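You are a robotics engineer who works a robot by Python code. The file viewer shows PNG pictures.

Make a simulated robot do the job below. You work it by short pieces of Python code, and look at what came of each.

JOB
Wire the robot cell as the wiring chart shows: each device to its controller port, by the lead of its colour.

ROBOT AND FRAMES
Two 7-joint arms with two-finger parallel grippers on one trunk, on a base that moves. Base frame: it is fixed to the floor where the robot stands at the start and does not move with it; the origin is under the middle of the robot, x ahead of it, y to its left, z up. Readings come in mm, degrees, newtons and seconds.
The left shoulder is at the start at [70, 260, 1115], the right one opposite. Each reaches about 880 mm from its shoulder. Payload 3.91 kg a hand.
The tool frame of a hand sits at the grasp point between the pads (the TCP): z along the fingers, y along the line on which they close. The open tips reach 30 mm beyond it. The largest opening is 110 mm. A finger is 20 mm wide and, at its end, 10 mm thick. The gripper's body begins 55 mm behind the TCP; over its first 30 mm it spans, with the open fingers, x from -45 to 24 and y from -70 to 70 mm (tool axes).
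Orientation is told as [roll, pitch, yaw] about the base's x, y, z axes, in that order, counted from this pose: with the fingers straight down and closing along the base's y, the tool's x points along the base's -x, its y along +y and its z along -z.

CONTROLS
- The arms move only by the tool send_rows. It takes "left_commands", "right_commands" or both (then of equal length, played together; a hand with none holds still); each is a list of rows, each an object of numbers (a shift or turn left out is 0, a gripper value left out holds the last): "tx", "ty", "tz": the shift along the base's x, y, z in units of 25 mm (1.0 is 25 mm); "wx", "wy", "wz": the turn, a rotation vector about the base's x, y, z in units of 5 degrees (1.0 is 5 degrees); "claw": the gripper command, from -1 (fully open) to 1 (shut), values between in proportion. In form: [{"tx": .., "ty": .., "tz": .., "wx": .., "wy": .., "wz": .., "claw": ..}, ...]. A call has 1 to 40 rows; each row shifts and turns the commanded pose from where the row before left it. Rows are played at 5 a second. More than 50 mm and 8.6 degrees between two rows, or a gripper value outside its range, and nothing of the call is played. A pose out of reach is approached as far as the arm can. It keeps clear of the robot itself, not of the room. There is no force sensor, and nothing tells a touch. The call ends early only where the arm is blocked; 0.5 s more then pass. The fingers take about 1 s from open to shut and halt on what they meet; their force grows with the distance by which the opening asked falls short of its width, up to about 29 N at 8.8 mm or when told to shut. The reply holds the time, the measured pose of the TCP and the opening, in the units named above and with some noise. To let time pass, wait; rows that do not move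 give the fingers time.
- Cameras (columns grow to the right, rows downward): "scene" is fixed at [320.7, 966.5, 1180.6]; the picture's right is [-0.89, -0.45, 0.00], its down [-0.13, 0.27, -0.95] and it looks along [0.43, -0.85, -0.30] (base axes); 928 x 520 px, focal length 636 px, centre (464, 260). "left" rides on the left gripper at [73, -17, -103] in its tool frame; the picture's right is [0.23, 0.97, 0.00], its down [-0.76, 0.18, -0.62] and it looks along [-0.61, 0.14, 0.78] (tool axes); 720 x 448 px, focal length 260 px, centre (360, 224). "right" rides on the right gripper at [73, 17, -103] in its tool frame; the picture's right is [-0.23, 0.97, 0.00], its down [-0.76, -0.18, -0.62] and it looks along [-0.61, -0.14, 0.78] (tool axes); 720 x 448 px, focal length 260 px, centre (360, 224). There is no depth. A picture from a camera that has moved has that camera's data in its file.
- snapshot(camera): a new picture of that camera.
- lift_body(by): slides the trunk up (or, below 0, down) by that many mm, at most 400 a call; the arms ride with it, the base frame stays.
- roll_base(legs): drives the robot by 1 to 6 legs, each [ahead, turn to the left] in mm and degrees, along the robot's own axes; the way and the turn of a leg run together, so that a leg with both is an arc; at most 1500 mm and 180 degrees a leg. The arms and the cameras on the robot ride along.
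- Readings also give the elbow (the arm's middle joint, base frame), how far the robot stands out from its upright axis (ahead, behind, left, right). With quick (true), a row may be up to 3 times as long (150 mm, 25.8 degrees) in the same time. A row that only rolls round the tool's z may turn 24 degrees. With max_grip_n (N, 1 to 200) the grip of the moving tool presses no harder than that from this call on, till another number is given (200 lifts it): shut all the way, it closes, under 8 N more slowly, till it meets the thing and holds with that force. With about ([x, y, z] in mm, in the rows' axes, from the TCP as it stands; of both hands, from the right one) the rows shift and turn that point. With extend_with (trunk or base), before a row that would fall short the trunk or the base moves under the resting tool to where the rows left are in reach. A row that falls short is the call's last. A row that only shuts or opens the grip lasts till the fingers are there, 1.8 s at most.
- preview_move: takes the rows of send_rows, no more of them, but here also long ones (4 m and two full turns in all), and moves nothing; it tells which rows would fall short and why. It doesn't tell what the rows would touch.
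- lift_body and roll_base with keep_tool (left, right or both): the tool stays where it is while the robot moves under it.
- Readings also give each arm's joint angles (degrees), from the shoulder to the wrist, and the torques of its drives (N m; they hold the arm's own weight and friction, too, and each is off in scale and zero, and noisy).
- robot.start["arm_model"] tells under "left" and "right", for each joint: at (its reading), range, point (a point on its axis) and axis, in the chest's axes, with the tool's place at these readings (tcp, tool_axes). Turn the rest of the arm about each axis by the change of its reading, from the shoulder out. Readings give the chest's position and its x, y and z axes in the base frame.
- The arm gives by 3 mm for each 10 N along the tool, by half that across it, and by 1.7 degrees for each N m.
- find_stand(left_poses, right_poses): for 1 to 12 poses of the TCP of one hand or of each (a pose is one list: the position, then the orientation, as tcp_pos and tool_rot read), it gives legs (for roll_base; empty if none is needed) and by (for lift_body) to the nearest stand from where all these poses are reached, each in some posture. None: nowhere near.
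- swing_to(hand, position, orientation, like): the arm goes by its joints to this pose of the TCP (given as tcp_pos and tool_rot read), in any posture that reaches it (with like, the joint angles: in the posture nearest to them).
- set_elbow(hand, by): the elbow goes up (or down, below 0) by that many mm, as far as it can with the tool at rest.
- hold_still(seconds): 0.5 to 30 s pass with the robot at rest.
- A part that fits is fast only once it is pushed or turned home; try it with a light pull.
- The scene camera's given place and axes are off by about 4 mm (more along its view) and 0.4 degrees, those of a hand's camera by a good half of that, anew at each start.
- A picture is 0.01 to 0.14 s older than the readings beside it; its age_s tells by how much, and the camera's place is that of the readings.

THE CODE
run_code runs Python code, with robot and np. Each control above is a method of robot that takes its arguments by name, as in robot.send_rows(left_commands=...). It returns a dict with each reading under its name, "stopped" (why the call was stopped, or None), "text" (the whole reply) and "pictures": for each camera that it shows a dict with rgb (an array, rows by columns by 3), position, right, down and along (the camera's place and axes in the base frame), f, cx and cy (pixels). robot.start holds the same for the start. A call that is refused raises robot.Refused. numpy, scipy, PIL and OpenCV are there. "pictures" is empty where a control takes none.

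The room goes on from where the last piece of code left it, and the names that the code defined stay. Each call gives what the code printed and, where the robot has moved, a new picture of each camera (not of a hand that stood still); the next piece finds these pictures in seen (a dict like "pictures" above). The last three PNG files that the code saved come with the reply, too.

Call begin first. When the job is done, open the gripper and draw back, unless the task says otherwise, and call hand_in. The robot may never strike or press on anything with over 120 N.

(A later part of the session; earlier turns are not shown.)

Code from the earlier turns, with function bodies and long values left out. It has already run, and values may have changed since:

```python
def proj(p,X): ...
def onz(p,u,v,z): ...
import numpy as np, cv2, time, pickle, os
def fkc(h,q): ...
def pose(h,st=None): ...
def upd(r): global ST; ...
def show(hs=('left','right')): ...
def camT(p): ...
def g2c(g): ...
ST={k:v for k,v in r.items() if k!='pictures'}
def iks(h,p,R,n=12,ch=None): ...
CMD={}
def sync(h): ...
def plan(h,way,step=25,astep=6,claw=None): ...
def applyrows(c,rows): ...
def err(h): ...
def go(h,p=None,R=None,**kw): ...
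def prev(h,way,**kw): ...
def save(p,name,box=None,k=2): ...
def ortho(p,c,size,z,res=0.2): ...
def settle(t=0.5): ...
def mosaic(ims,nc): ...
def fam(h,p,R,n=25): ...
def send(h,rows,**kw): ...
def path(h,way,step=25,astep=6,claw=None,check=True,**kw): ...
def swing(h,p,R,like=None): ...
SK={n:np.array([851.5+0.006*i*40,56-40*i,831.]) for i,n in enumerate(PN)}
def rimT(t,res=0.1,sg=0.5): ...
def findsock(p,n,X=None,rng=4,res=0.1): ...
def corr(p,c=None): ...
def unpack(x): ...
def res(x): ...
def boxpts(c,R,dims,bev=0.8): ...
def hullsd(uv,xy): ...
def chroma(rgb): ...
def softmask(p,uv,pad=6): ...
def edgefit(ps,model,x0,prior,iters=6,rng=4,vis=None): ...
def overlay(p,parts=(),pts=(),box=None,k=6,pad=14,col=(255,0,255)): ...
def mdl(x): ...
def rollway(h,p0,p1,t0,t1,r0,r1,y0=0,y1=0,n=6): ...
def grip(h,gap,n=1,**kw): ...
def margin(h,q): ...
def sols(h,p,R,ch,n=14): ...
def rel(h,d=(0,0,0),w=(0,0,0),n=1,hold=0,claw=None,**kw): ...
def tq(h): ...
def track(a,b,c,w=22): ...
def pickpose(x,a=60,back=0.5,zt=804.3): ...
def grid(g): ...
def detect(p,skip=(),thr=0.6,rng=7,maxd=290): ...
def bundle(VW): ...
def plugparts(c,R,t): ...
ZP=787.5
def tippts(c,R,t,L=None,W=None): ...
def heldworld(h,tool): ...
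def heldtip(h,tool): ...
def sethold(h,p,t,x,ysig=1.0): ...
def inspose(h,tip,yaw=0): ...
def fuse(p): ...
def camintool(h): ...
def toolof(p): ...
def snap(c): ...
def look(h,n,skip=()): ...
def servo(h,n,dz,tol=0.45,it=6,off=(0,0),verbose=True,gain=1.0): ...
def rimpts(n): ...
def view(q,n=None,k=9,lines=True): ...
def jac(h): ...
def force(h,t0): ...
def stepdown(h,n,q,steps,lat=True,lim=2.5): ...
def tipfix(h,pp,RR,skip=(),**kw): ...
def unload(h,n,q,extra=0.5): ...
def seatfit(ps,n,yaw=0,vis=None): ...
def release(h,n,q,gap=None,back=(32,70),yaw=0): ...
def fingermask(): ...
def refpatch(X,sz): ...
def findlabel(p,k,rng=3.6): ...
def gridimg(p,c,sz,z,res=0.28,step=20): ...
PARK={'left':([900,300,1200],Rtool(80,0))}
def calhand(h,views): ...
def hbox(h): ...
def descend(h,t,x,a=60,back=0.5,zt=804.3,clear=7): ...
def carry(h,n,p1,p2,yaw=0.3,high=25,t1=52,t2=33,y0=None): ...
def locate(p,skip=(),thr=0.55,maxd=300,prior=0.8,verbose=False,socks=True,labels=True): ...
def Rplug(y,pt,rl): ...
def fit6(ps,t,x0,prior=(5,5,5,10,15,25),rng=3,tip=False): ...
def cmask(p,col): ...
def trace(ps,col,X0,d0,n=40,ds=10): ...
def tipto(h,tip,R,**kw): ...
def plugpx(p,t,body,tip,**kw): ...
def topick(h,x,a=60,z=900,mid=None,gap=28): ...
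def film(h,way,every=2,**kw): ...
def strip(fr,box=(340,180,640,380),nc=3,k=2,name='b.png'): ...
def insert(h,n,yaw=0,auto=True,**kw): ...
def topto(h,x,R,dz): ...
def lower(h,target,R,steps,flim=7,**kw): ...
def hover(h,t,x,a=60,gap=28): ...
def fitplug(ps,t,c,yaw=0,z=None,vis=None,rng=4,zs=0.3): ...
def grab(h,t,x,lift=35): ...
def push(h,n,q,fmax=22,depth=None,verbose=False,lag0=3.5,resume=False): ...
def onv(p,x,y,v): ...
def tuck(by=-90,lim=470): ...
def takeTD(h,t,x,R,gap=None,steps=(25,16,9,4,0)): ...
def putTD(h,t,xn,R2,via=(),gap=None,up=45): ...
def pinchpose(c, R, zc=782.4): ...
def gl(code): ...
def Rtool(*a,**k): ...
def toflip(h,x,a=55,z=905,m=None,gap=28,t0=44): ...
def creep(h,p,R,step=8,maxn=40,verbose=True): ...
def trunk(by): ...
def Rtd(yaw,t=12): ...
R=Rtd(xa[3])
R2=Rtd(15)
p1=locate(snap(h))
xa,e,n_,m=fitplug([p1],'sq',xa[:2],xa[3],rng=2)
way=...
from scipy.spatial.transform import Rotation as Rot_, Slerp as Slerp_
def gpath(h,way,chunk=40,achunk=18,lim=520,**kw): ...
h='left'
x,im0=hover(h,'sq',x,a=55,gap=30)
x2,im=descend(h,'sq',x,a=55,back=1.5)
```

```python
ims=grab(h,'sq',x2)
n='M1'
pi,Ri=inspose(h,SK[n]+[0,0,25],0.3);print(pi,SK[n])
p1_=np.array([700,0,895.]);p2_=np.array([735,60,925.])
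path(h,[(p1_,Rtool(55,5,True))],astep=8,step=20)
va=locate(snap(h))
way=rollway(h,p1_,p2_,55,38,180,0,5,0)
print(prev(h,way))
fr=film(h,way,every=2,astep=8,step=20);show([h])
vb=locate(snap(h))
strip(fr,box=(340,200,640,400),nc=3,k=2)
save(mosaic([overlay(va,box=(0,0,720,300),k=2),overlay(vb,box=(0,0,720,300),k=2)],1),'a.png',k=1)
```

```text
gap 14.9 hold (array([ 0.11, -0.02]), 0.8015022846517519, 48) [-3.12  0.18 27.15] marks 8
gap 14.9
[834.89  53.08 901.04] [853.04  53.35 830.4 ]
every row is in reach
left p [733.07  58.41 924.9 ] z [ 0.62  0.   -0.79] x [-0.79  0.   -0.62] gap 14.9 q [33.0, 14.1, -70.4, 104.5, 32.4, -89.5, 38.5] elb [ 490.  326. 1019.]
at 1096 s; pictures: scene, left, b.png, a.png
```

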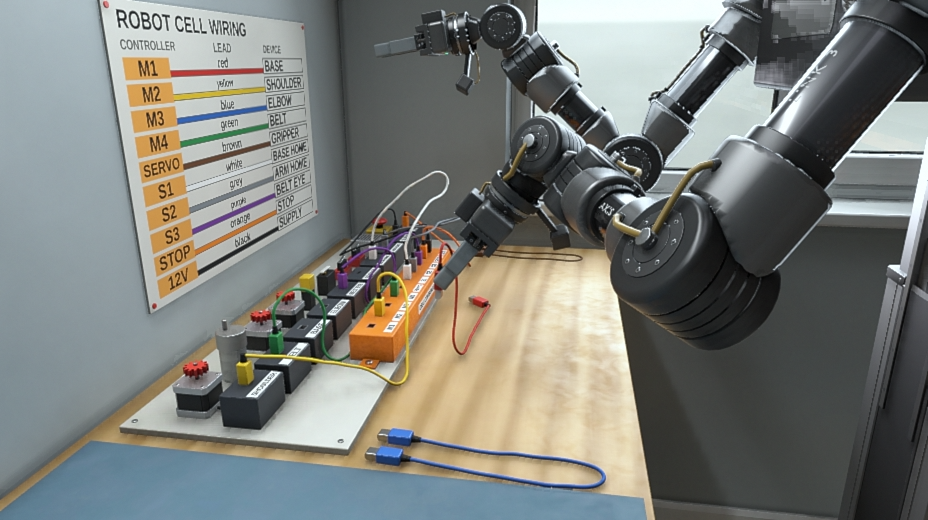

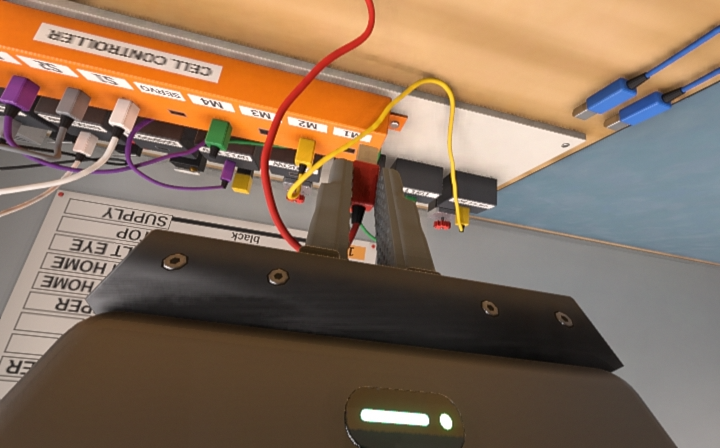

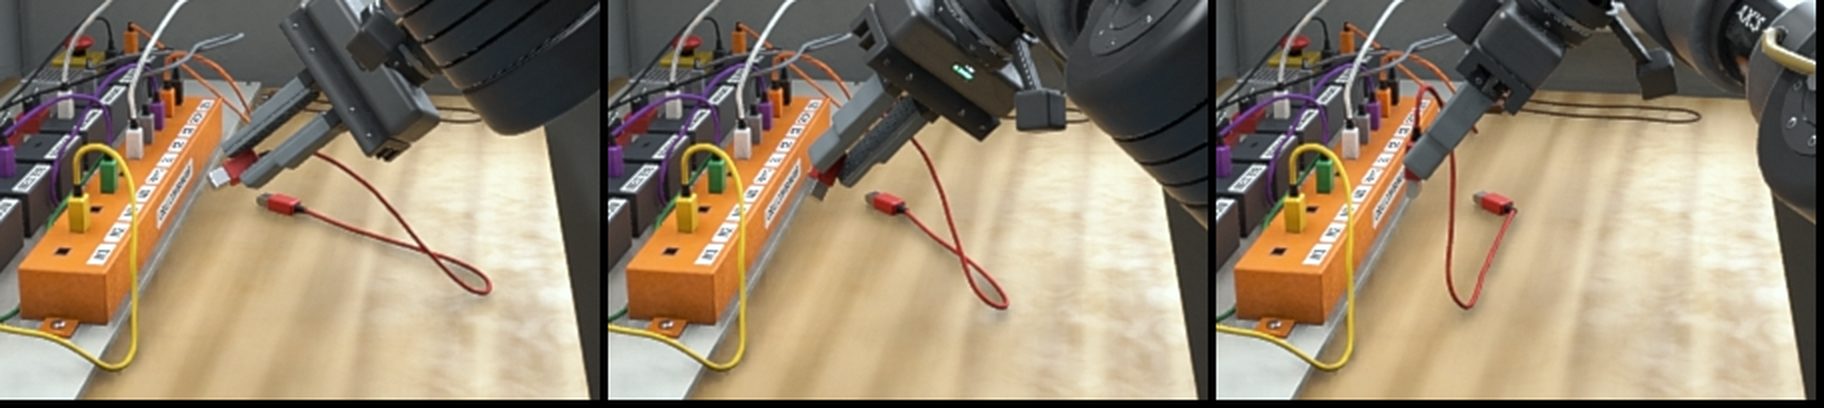

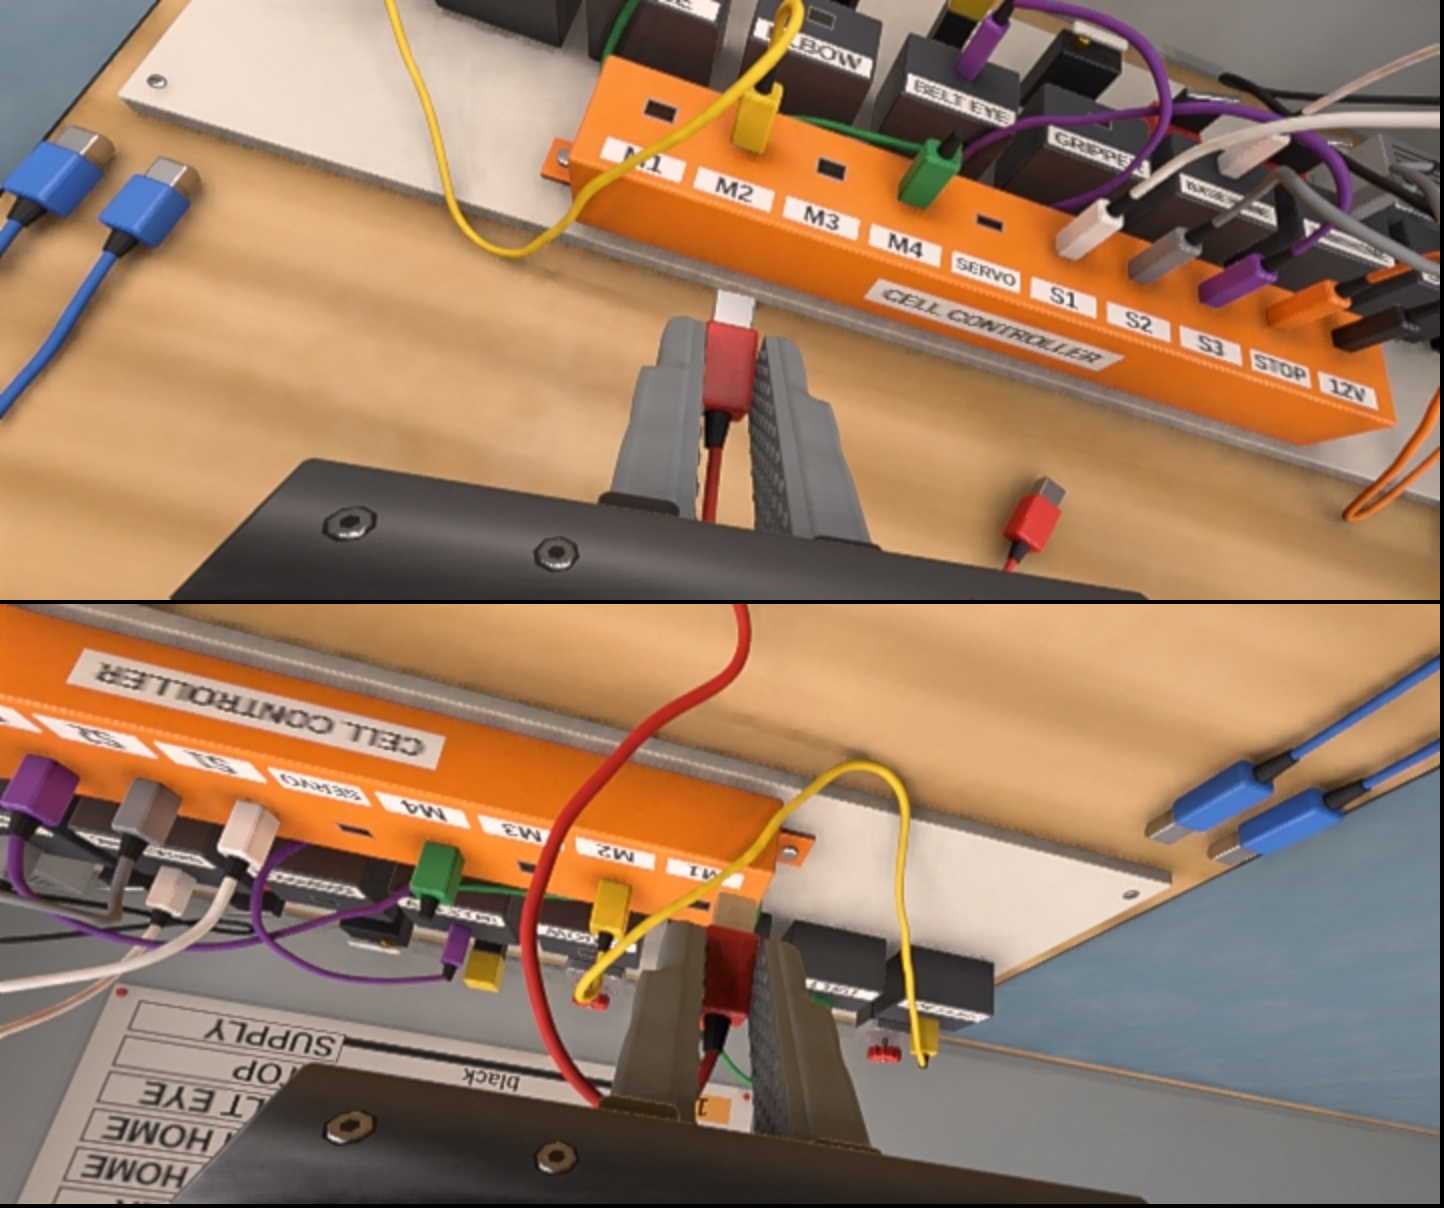

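```python
import cv2
from scipy.ndimage import distance_transform_edt as edt_
def hmask(p,h0,h1,smin=120,vmin=70):
    hsv=cv2.cvtColor(np.ascontiguousarray(p['rgb']).astype(np.uint8),cv2.COLOR_RGB2HSV);H_,S_,V_=[hsv[...,i].astype(int) for i in range(3)]
    return (H_>=h0)&(H_<=h1)&(S_>smin)&(V_>vmin)
def depthscan(p,pxs,others,masks,zr=(783,960)):
    D=[edt_(~m_) for m_ in masks];out=[]
    for px in pxs:
        zs=np.arange(zr[0],zr[1],0.5);best=None
        for z in zs:
            X_=onz(p,px[0],px[1],z);c_=0
            for o,d_ in zip(others,D):
                uv=np.ravel(proj(o,X_))[:2]
                c_+=d_[int(round(uv[1])),int(round(uv[0]))]**2 if 0<=uv[0]<d_.shape[1]-1 and 0<=uv[1]<d_.shape[0]-1 else 400
            if best is None or c_<best[0]: best=(c_,X_)
        out.append(best[1]);print(px,best[1].round(),round(best[0],1))
    return out
s=seen_s=snap('scene')
s0=fr[0]
ym=[hmask(vb,20,32,170),hmask(s0,22,32,150)]
pts=depthscan(va,[(397,4),(392,25),(375,40),(355,57),(335,72),(315,84),(295,96),(285,110),(260,127),(230,108),(215,60),(197,8)],[vb,s0],ym)
```

```text
(397, 4) [843.  10. 893.] 1.0
(392, 25) [826.  10. 891.] 0.0
(375, 40) [857.  19. 854.] 0.0
(355, 57) [813.  28. 872.] 0.0
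(335, 72) [810.  40. 858.] 8.0
(315, 84) [803.  53. 847.] 0.0
(295, 96) [801.  69. 830.] 0.0
(285, 110) [798.  78. 813.] 0.0
(260, 127) [794. 103. 783.] 0.0
(230, 108) [800. 133. 788.] 0.0
(215, 60) [826. 148. 813.] 0.0
(197, 8) [856. 169. 830.] 0.0
at 1096 s; pictures: none, as the robot has not moved
```

```python
fr=film(h,[([790,60,930],Ri),(pi+[0,2,22],Ri),(pi,Ri)],every=1,astep=8,step=20);show([h])
strip(fr,box=(320,200,560,400),nc=3,k=2.5)
q,state=insert(h,n);print(state);show([h])
```

```text
left p [834.5   54.95 900.7 ] z [ 0.57  0.   -0.82] x [-0.82 -0.01 -0.57] gap 14.9 q [28.6, -2.1, -41.2, 80.7, 24.5, -76.1, 17.3] elb [ 478.  231. 1006.]
above [ 0.04 -0.03  4.76] 11
2.5/2N 1.3/1N 0.3/2N -1.2/3N -1.8/4N -3.0/6N -4.8/4N -6.2/5N -6.7/9N -7.4/11N -8.0/13N -11.7/10N -12.4/14N -12.5/18N
home [  0.05  -0.16 -12.45] marks 10 F [  0.5  -2.7 -17.5]
unloaded [ -0.11  -0.13 -12.43] [ 0.5 -2.8 -2.8]
gap under body [ 0.13 -0.09 -0.34] 0.3311203694285787 10
home
left p [776.45  51.58 946.  ] z [ 0.58  0.01 -0.82] x [-0.82 -0.01 -0.58] gap 25.1 q [32.1, 6.4, -58.2, 97.6, 35.9, -90.9, 22.8] elb [ 490.  277. 1014.]
at 1113 s; pictures: scene, left, b.png, a.png
```

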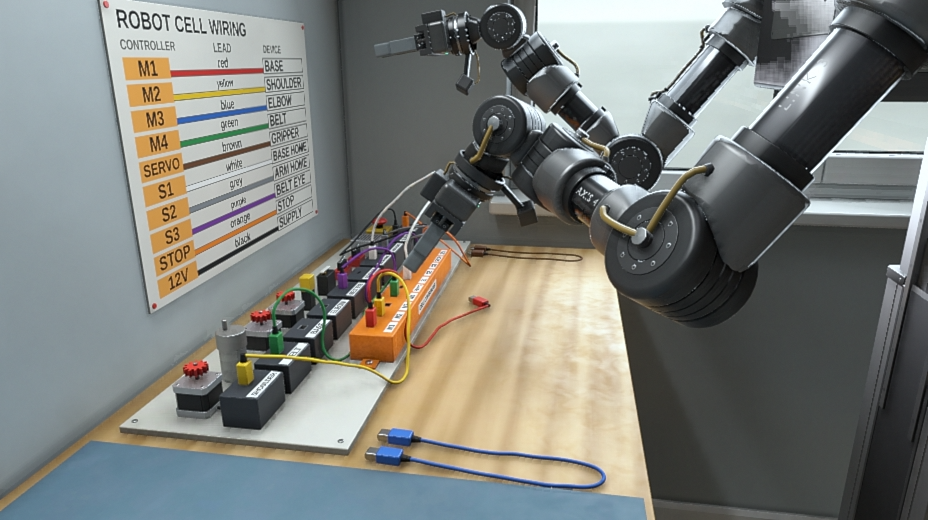

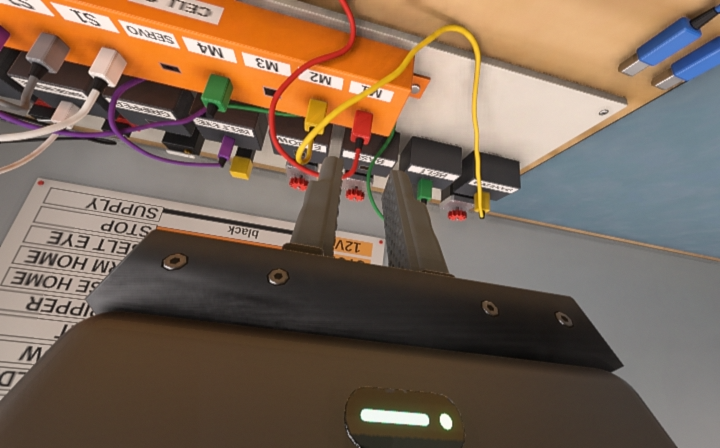

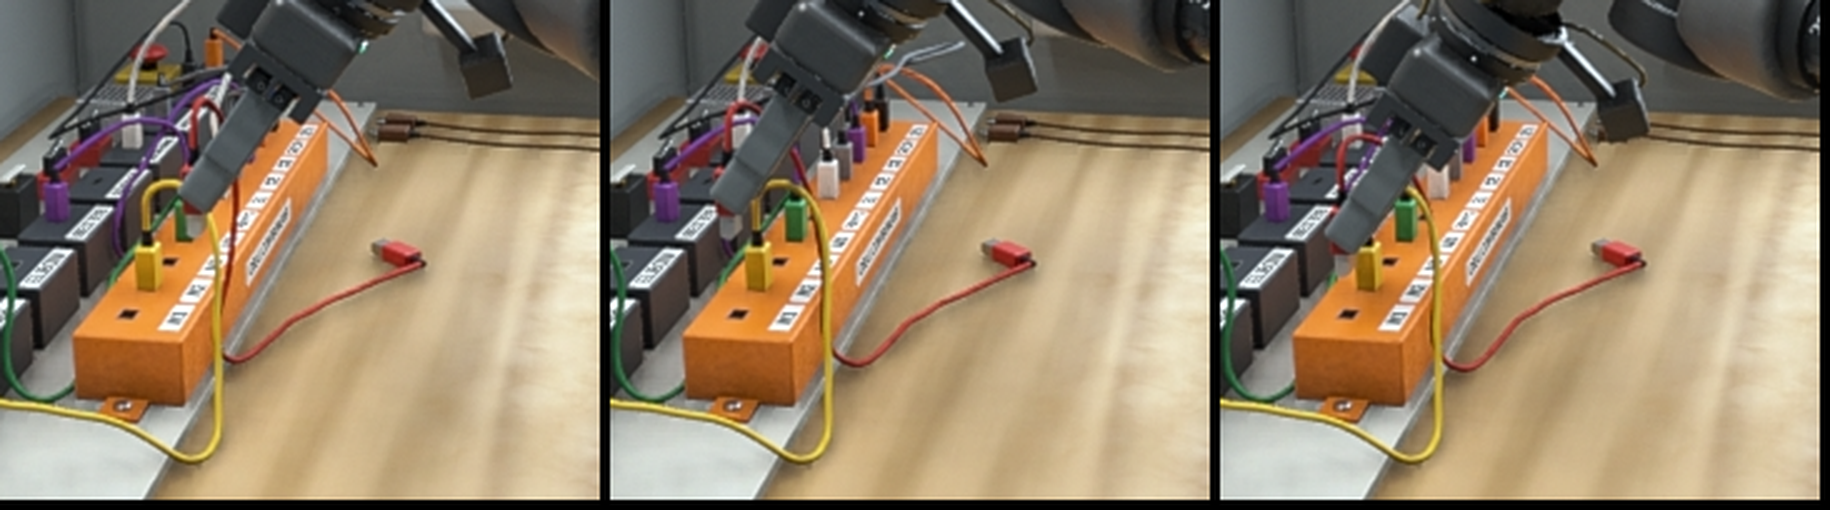

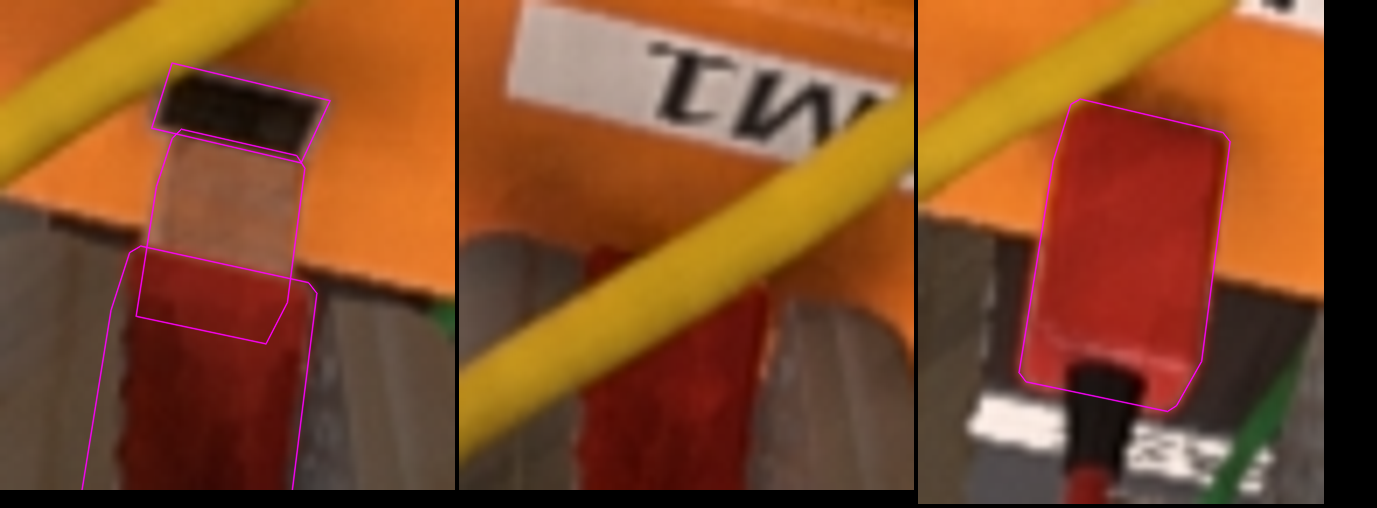

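```python
s=snap('scene');c=onz(s,481,302,ZP);c2=onz(s,470,298,ZP);yw=np.degrees(np.arctan2(*(c2-c)[[1,0]]));print(c,yw)
x=np.array([c[0],c[1],787.5,-35.])
pp,RR=pickpose(x,55,1.5)
m_=np.array([750,30,970.]);e_=np.array([pp[0],-90,925.])
way=[(m_,Rtool(45,0))]+rollway(h,m_,e_,45,53,0,180,0,-25)+[(pp+[0,0,70],RR)]
print(prev(h,way+[(pp,RR)],astep=8))
path(h,way,astep=8,step=30,claw=g2c(30));show([h])
p1=locate(snap(h));save(overlay(p1,box=(200,100,520,300),k=4),'a.png',k=1)
```

```text
[ 735.2  -176.61  787.5 ] -35.966947907213026
every row is in reach
left p [ 718.6  -164.94  877.1 ] z [ 0.67 -0.47 -0.57] x [ 0.47 -0.33  0.82] gap 29.7 q [69.6, -10.8, -128.1, 78.9, -4.8, -53.5, -62.8] elb [ 612.  167. 1181.]
at 1120 s; pictures: scene, left, a.png
```

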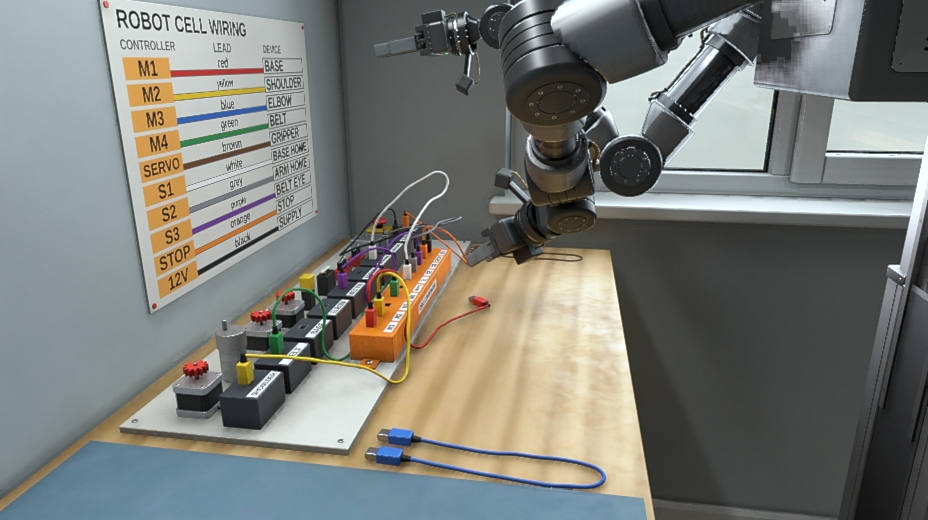

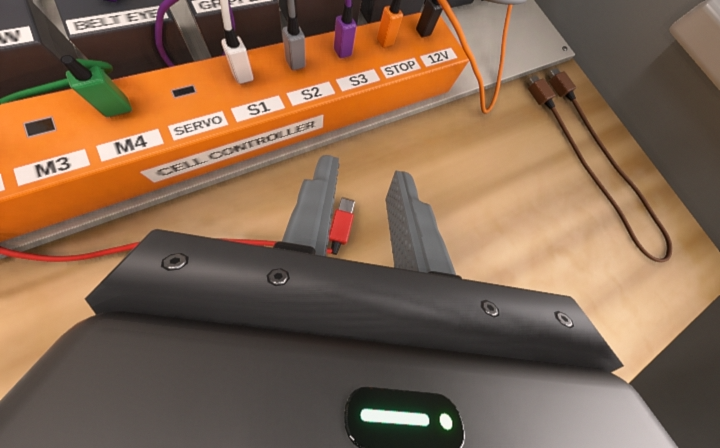

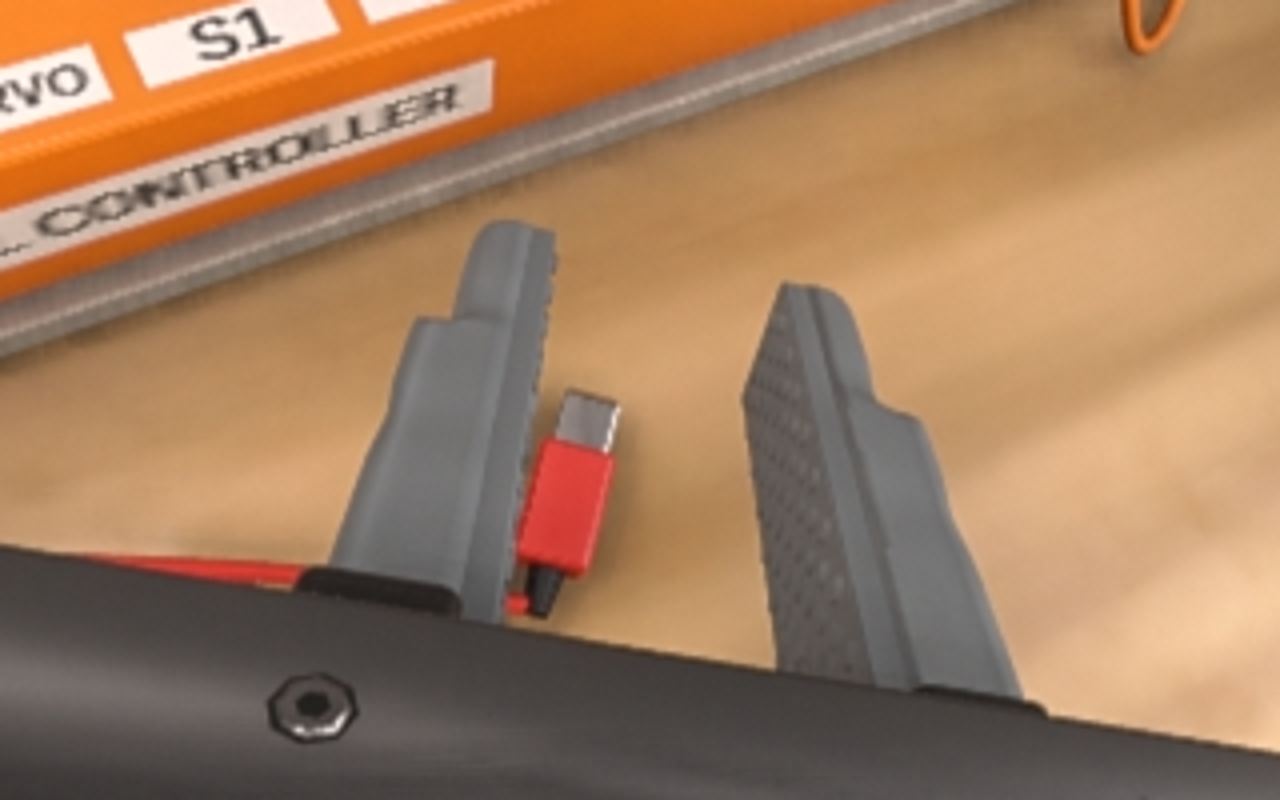

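```python
x,e,m=plugpx(p1,'sq',(341.5,228),(348,200));print(x,e)
x,im0=hover(h,'sq',x,a=55,gap=30);print(x)
x2,im=descend(h,'sq',x,a=55,back=1.5);print(x2);show([h])
save(mosaic([im0,im],2),'a.png',k=1)
```

```text
[ 733.3  -170.91  787.5   -39.39] 0.18894849125909913
plug [ 733.15 -170.78  787.5   -41.03] 0.14 56 marks 9
[ 733.15 -170.78  787.5   -41.03]
off [-1.28 -0.85 -0.06] F [-0.8 -0.3 -0.3]
plug [ 733.3  -170.63  787.5   -40.12] 0.16
[ 733.3  -170.63  787.5   -40.12]
left p [ 716.47 -158.13  806.2 ] z [ 0.62 -0.53 -0.57] x [ 0.43 -0.38  0.82] gap 23.0 q [56.8, -7.6, -126.5, 66.2, 10.5, -40.7, -85.3] elb [ 575.  187. 1105.]
at 1125 s; pictures: scene, left, a.png
```

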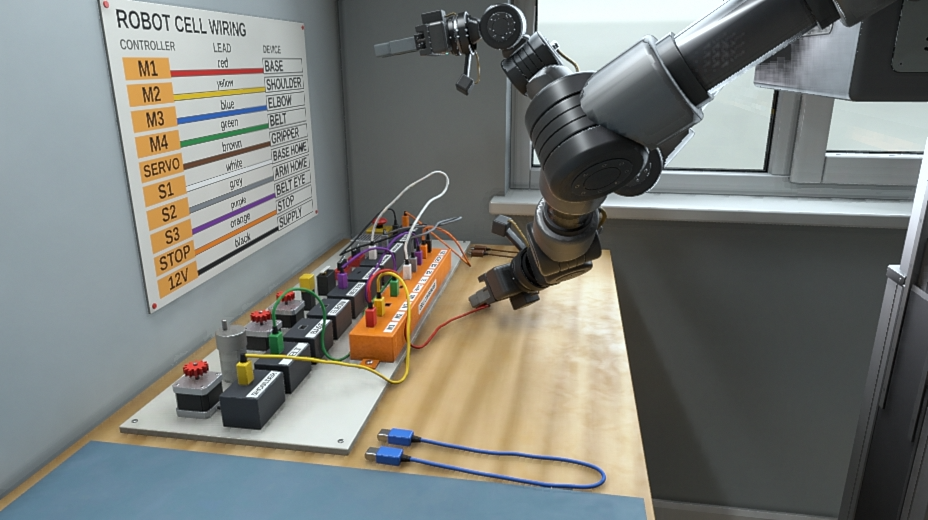

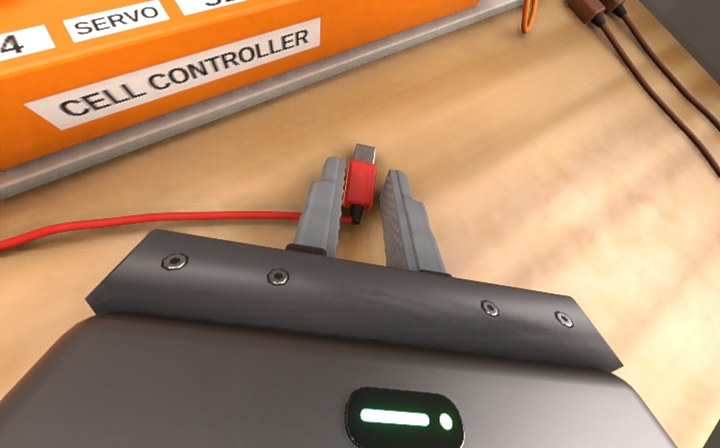

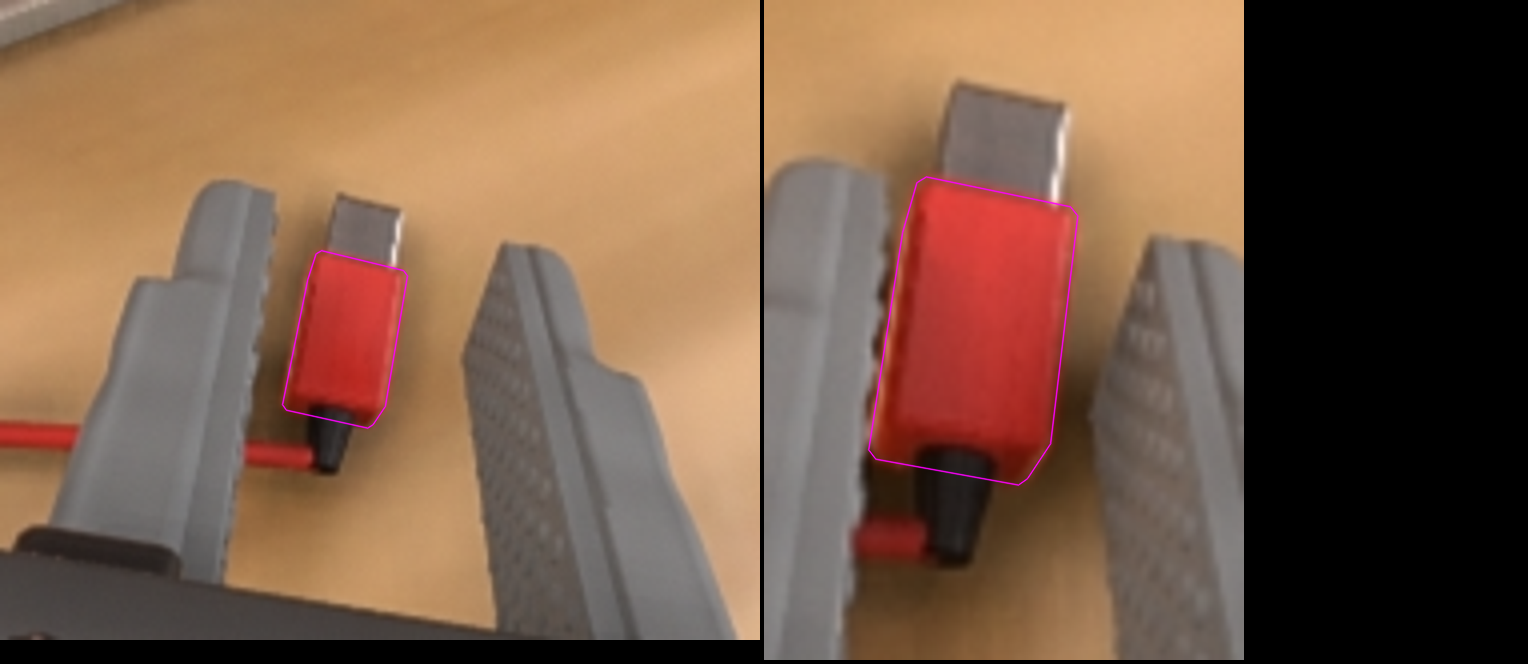

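```python
ims=grab(h,'sq',x2)
n='BASE'
pi,Ri=inspose(h,SK[n]+[0,0,25],0.3);print(pi,SK[n])
p1_=np.array([715,40,965.]);p2_=np.array([760,115,975.])
way=[([712,-130,900],Rtool(55,-38,True)),([710,-50,950],Rtool(55,-20,True)),(p1_,Rtool(55,0,True))]+rollway(h,p1_,p2_,55,40,180,0,0,0)
print(prev(h,way+[([850,95,965],Ri),(pi+[0,0,40],Ri),(pi,Ri)]))
fr=film(h,way,every=1,astep=8,step=20);show([h])
strip(fr,box=(300,180,600,380),nc=3,k=2)
```

```text
gap 14.9 hold (array([-0.36, -0.13]), 0.5627534135504756, 48) [-3.23  0.07 27.14] marks 1
gap 14.9
[926.72  73.68 900.98] [944.92  73.85 830.39]
every row is in reach
left p [759.06 114.39 974.6 ] z [ 0.65  0.   -0.76] x [-0.76  0.   -0.65] gap 14.9 q [37.4, 17.9, -71.2, 109.5, 62.0, -93.3, 10.0] elb [ 509.  349. 1038.]
at 1140 s; pictures: scene, left, b.png
```

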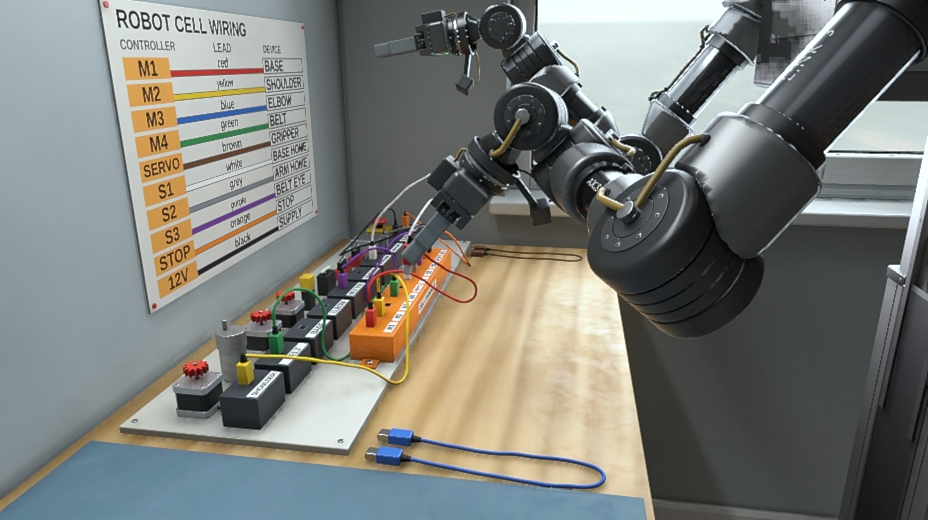

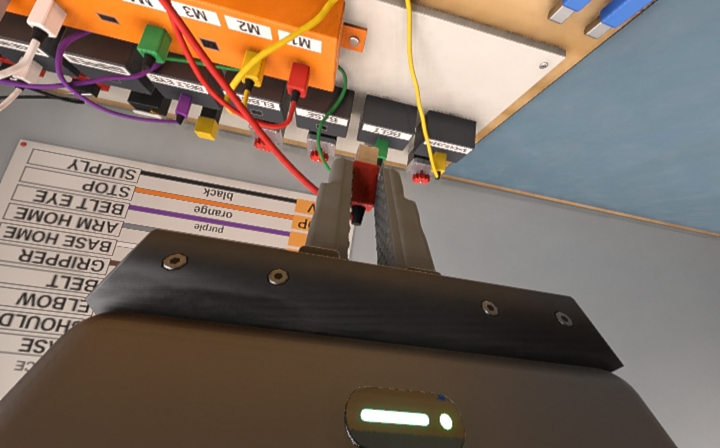

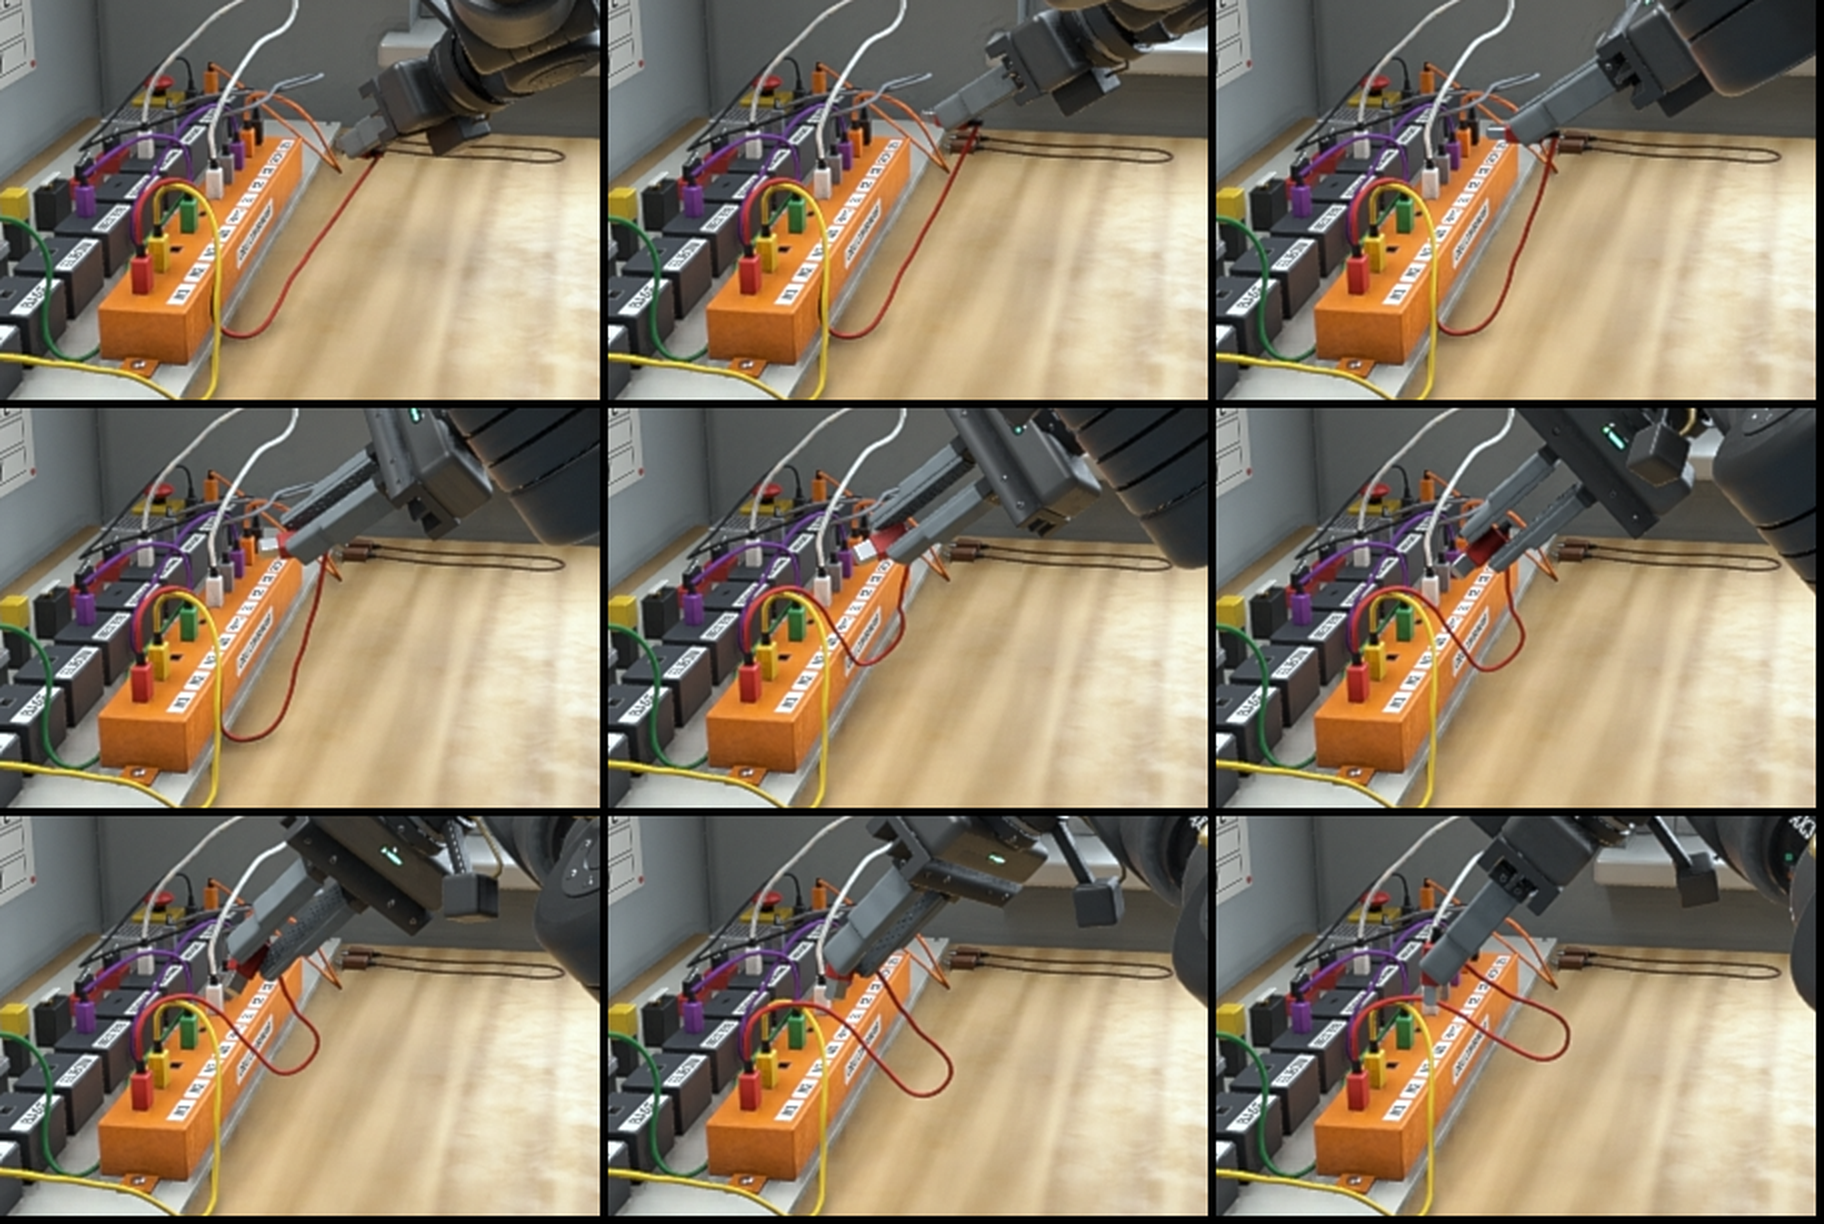

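```python
fr=film(h,[([820,120,970],Rtool(37,0)),([890,100,965],Ri),(pi+[0,0,35],Ri)],every=1,astep=8,step=20);show([h])
strip(fr,box=(240,180,520,400),nc=3,k=2.2)
va=locate(snap(h));save(overlay(va,box=(0,0,720,300),k=2),'a.png',k=1)
```

```text
left p [926.47  74.5  935.2 ] z [ 0.57  0.   -0.82] x [-0.82 -0.   -0.57] gap 14.9 q [39.3, -15.8, -16.8, 59.6, 34.0, -64.7, -12.7] elb [ 529.  151. 1064.]
at 1144 s; pictures: scene, left, b.png, a.png
```

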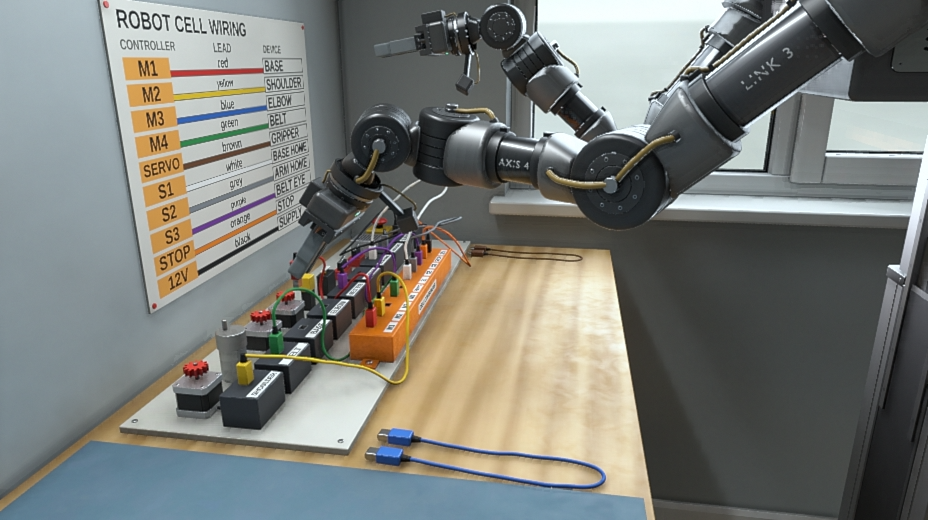

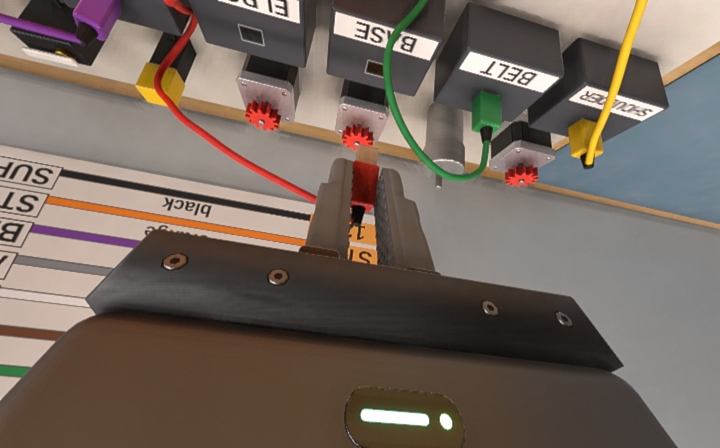

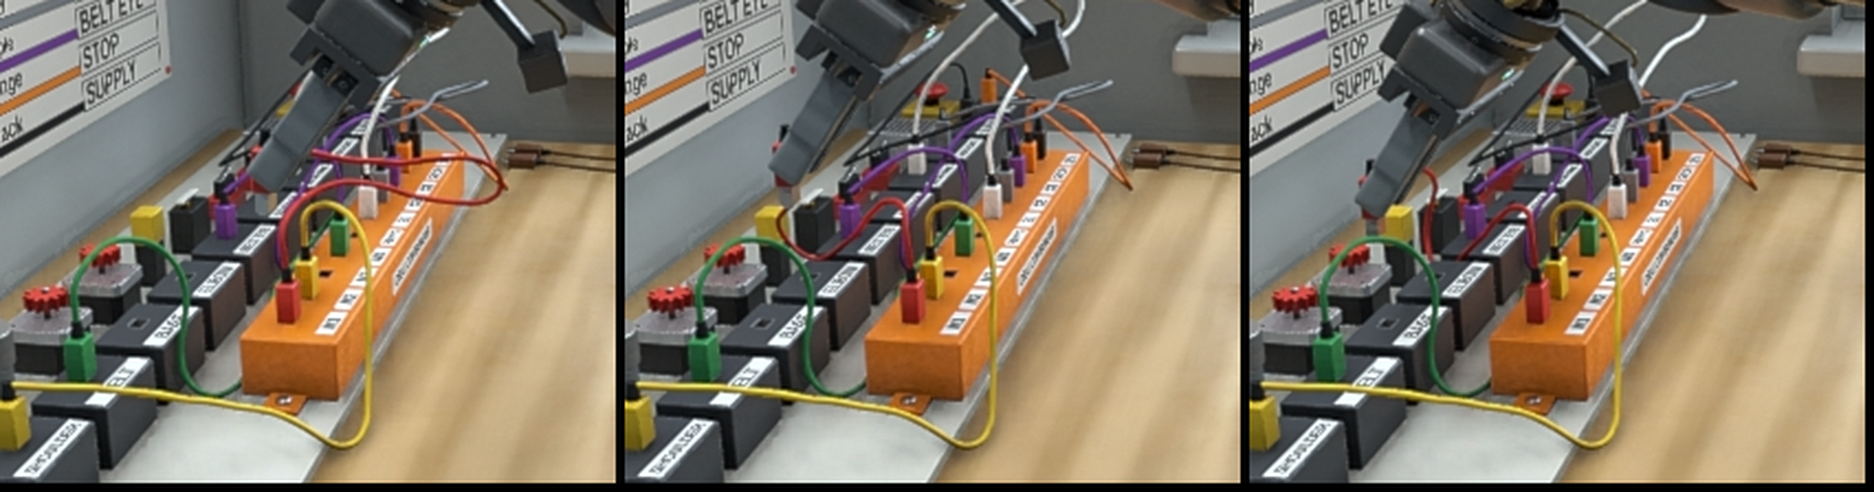

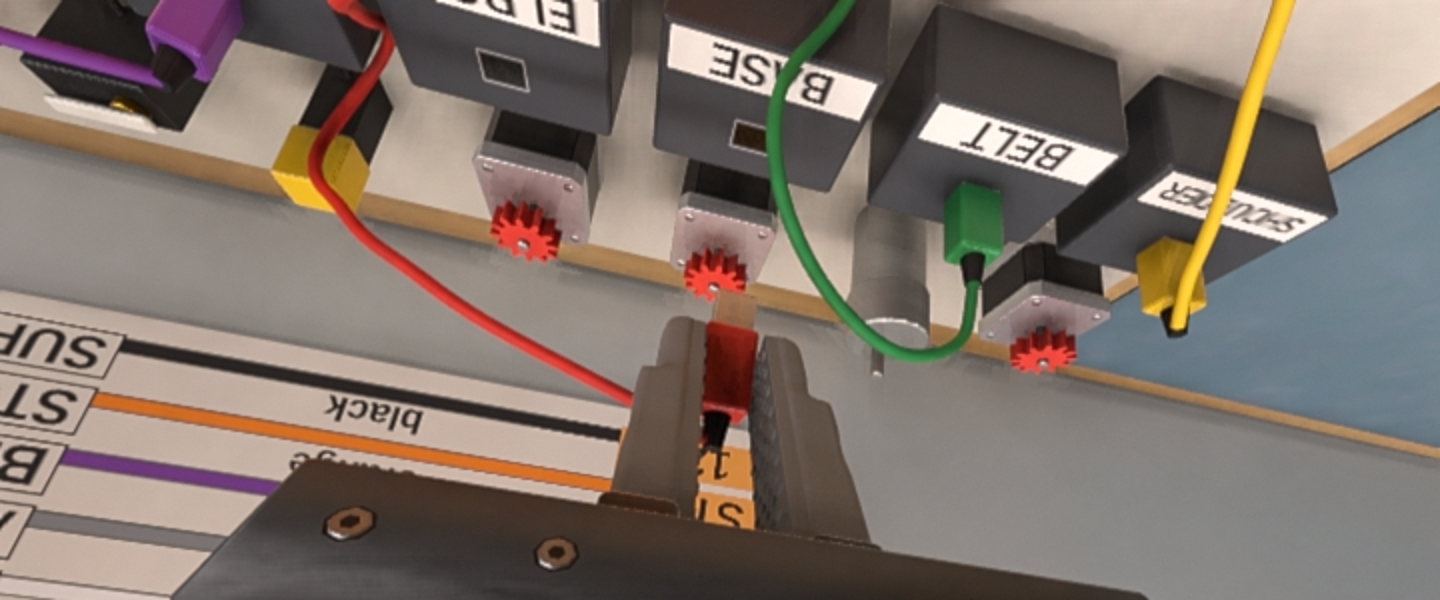

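```python
path(h,[(pi,Ri)],step=10)
q,state=insert(h,n);print(state);show([h])
```

```text
above [0.28 0.42 3.76] 11
3.1/1N 1.4/2N -0.3/1N -1.2/3N -1.9/4N -3.0/5N -3.4/6N -6.2/7N -6.7/10N -7.4/11N -8.1/13N -11.5/11N -12.4/14N -12.4/18N
home [ -0.18  -0.27 -12.44] marks 9 F [  6.1  -5.  -18.1]
unloaded [ -0.27  -0.27 -12.47] [ 0.1 -2.3 -0. ]
gap under body [ 0.23  0.04 -0.38] 0.15481677900434626 8
home
left p [867.81  71.53 948.  ] z [ 0.57  0.   -0.82] x [-0.82 -0.01 -0.57] gap 24.9 q [32.6, -8.4, -32.7, 77.8, 42.2, -77.4, -8.5] elb [ 501.  190. 1026.]
at 1159 s; pictures: scene, left, a.png
```

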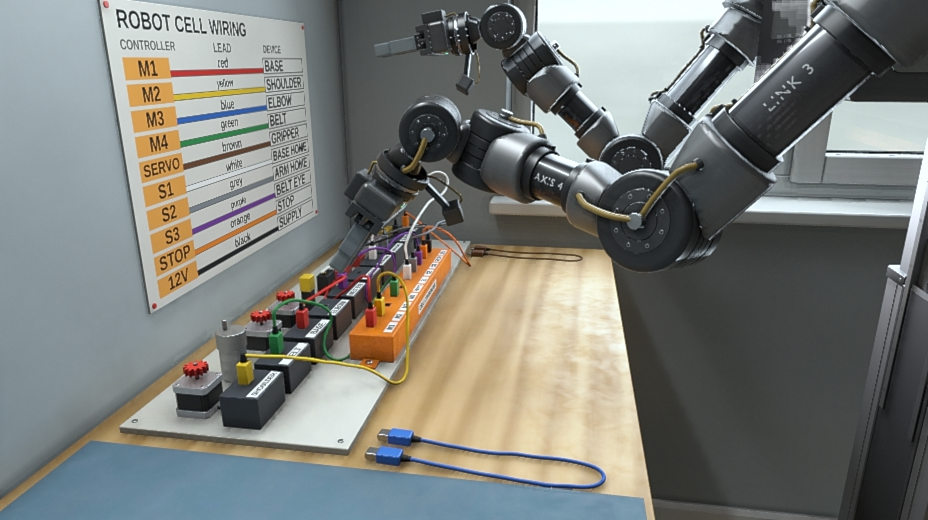

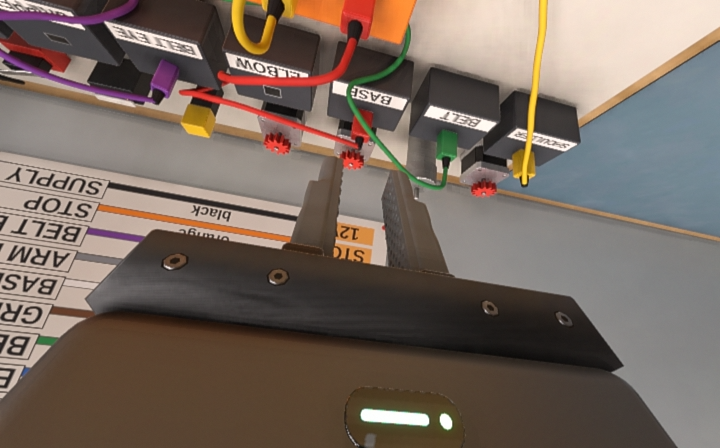

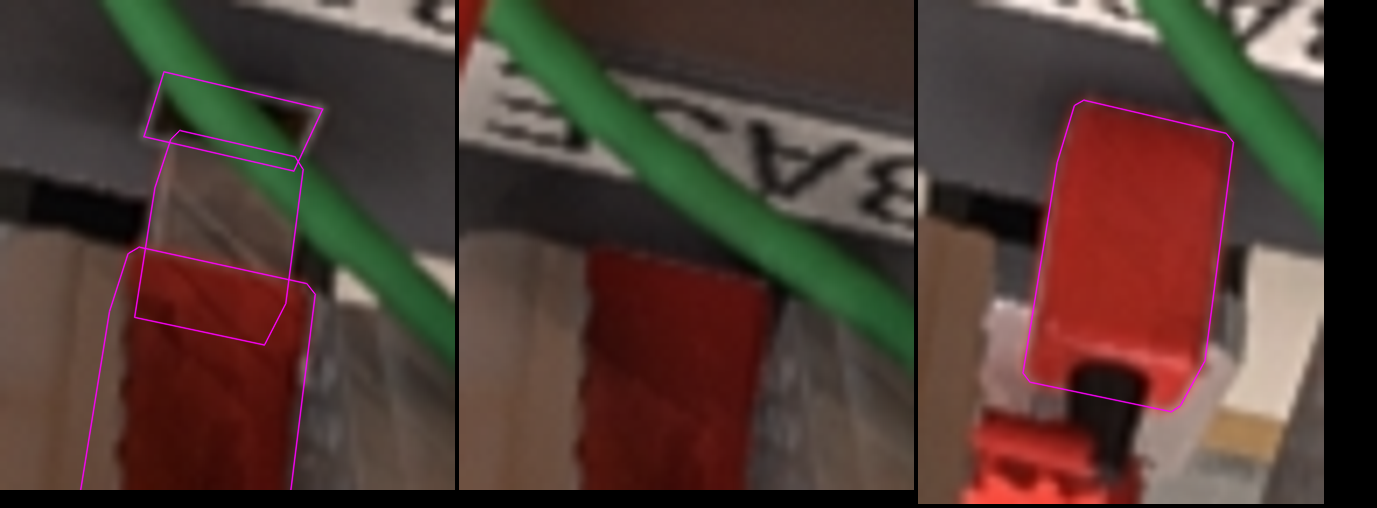

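```python
va=locate(snap(h))
path(h,[([885,20,975],Rtool(28,-8))],step=20);vb=locate(snap(h));show([h])
save(mosaic([overlay(va,box=(120,0,420,180),k=5),overlay(vb,box=(200,0,500,180),k=5)],1),'a.png',k=1)
```

```text
left p [885.66  21.33 975.4 ] z [ 0.47 -0.06 -0.88] x [-0.87  0.12 -0.47] gap 24.9 q [40.1, -15.0, -28.0, 68.0, 35.0, -82.9, -11.3] elb [ 531.  150. 1068.]
at 1160 s; pictures: scene, left, a.png
```

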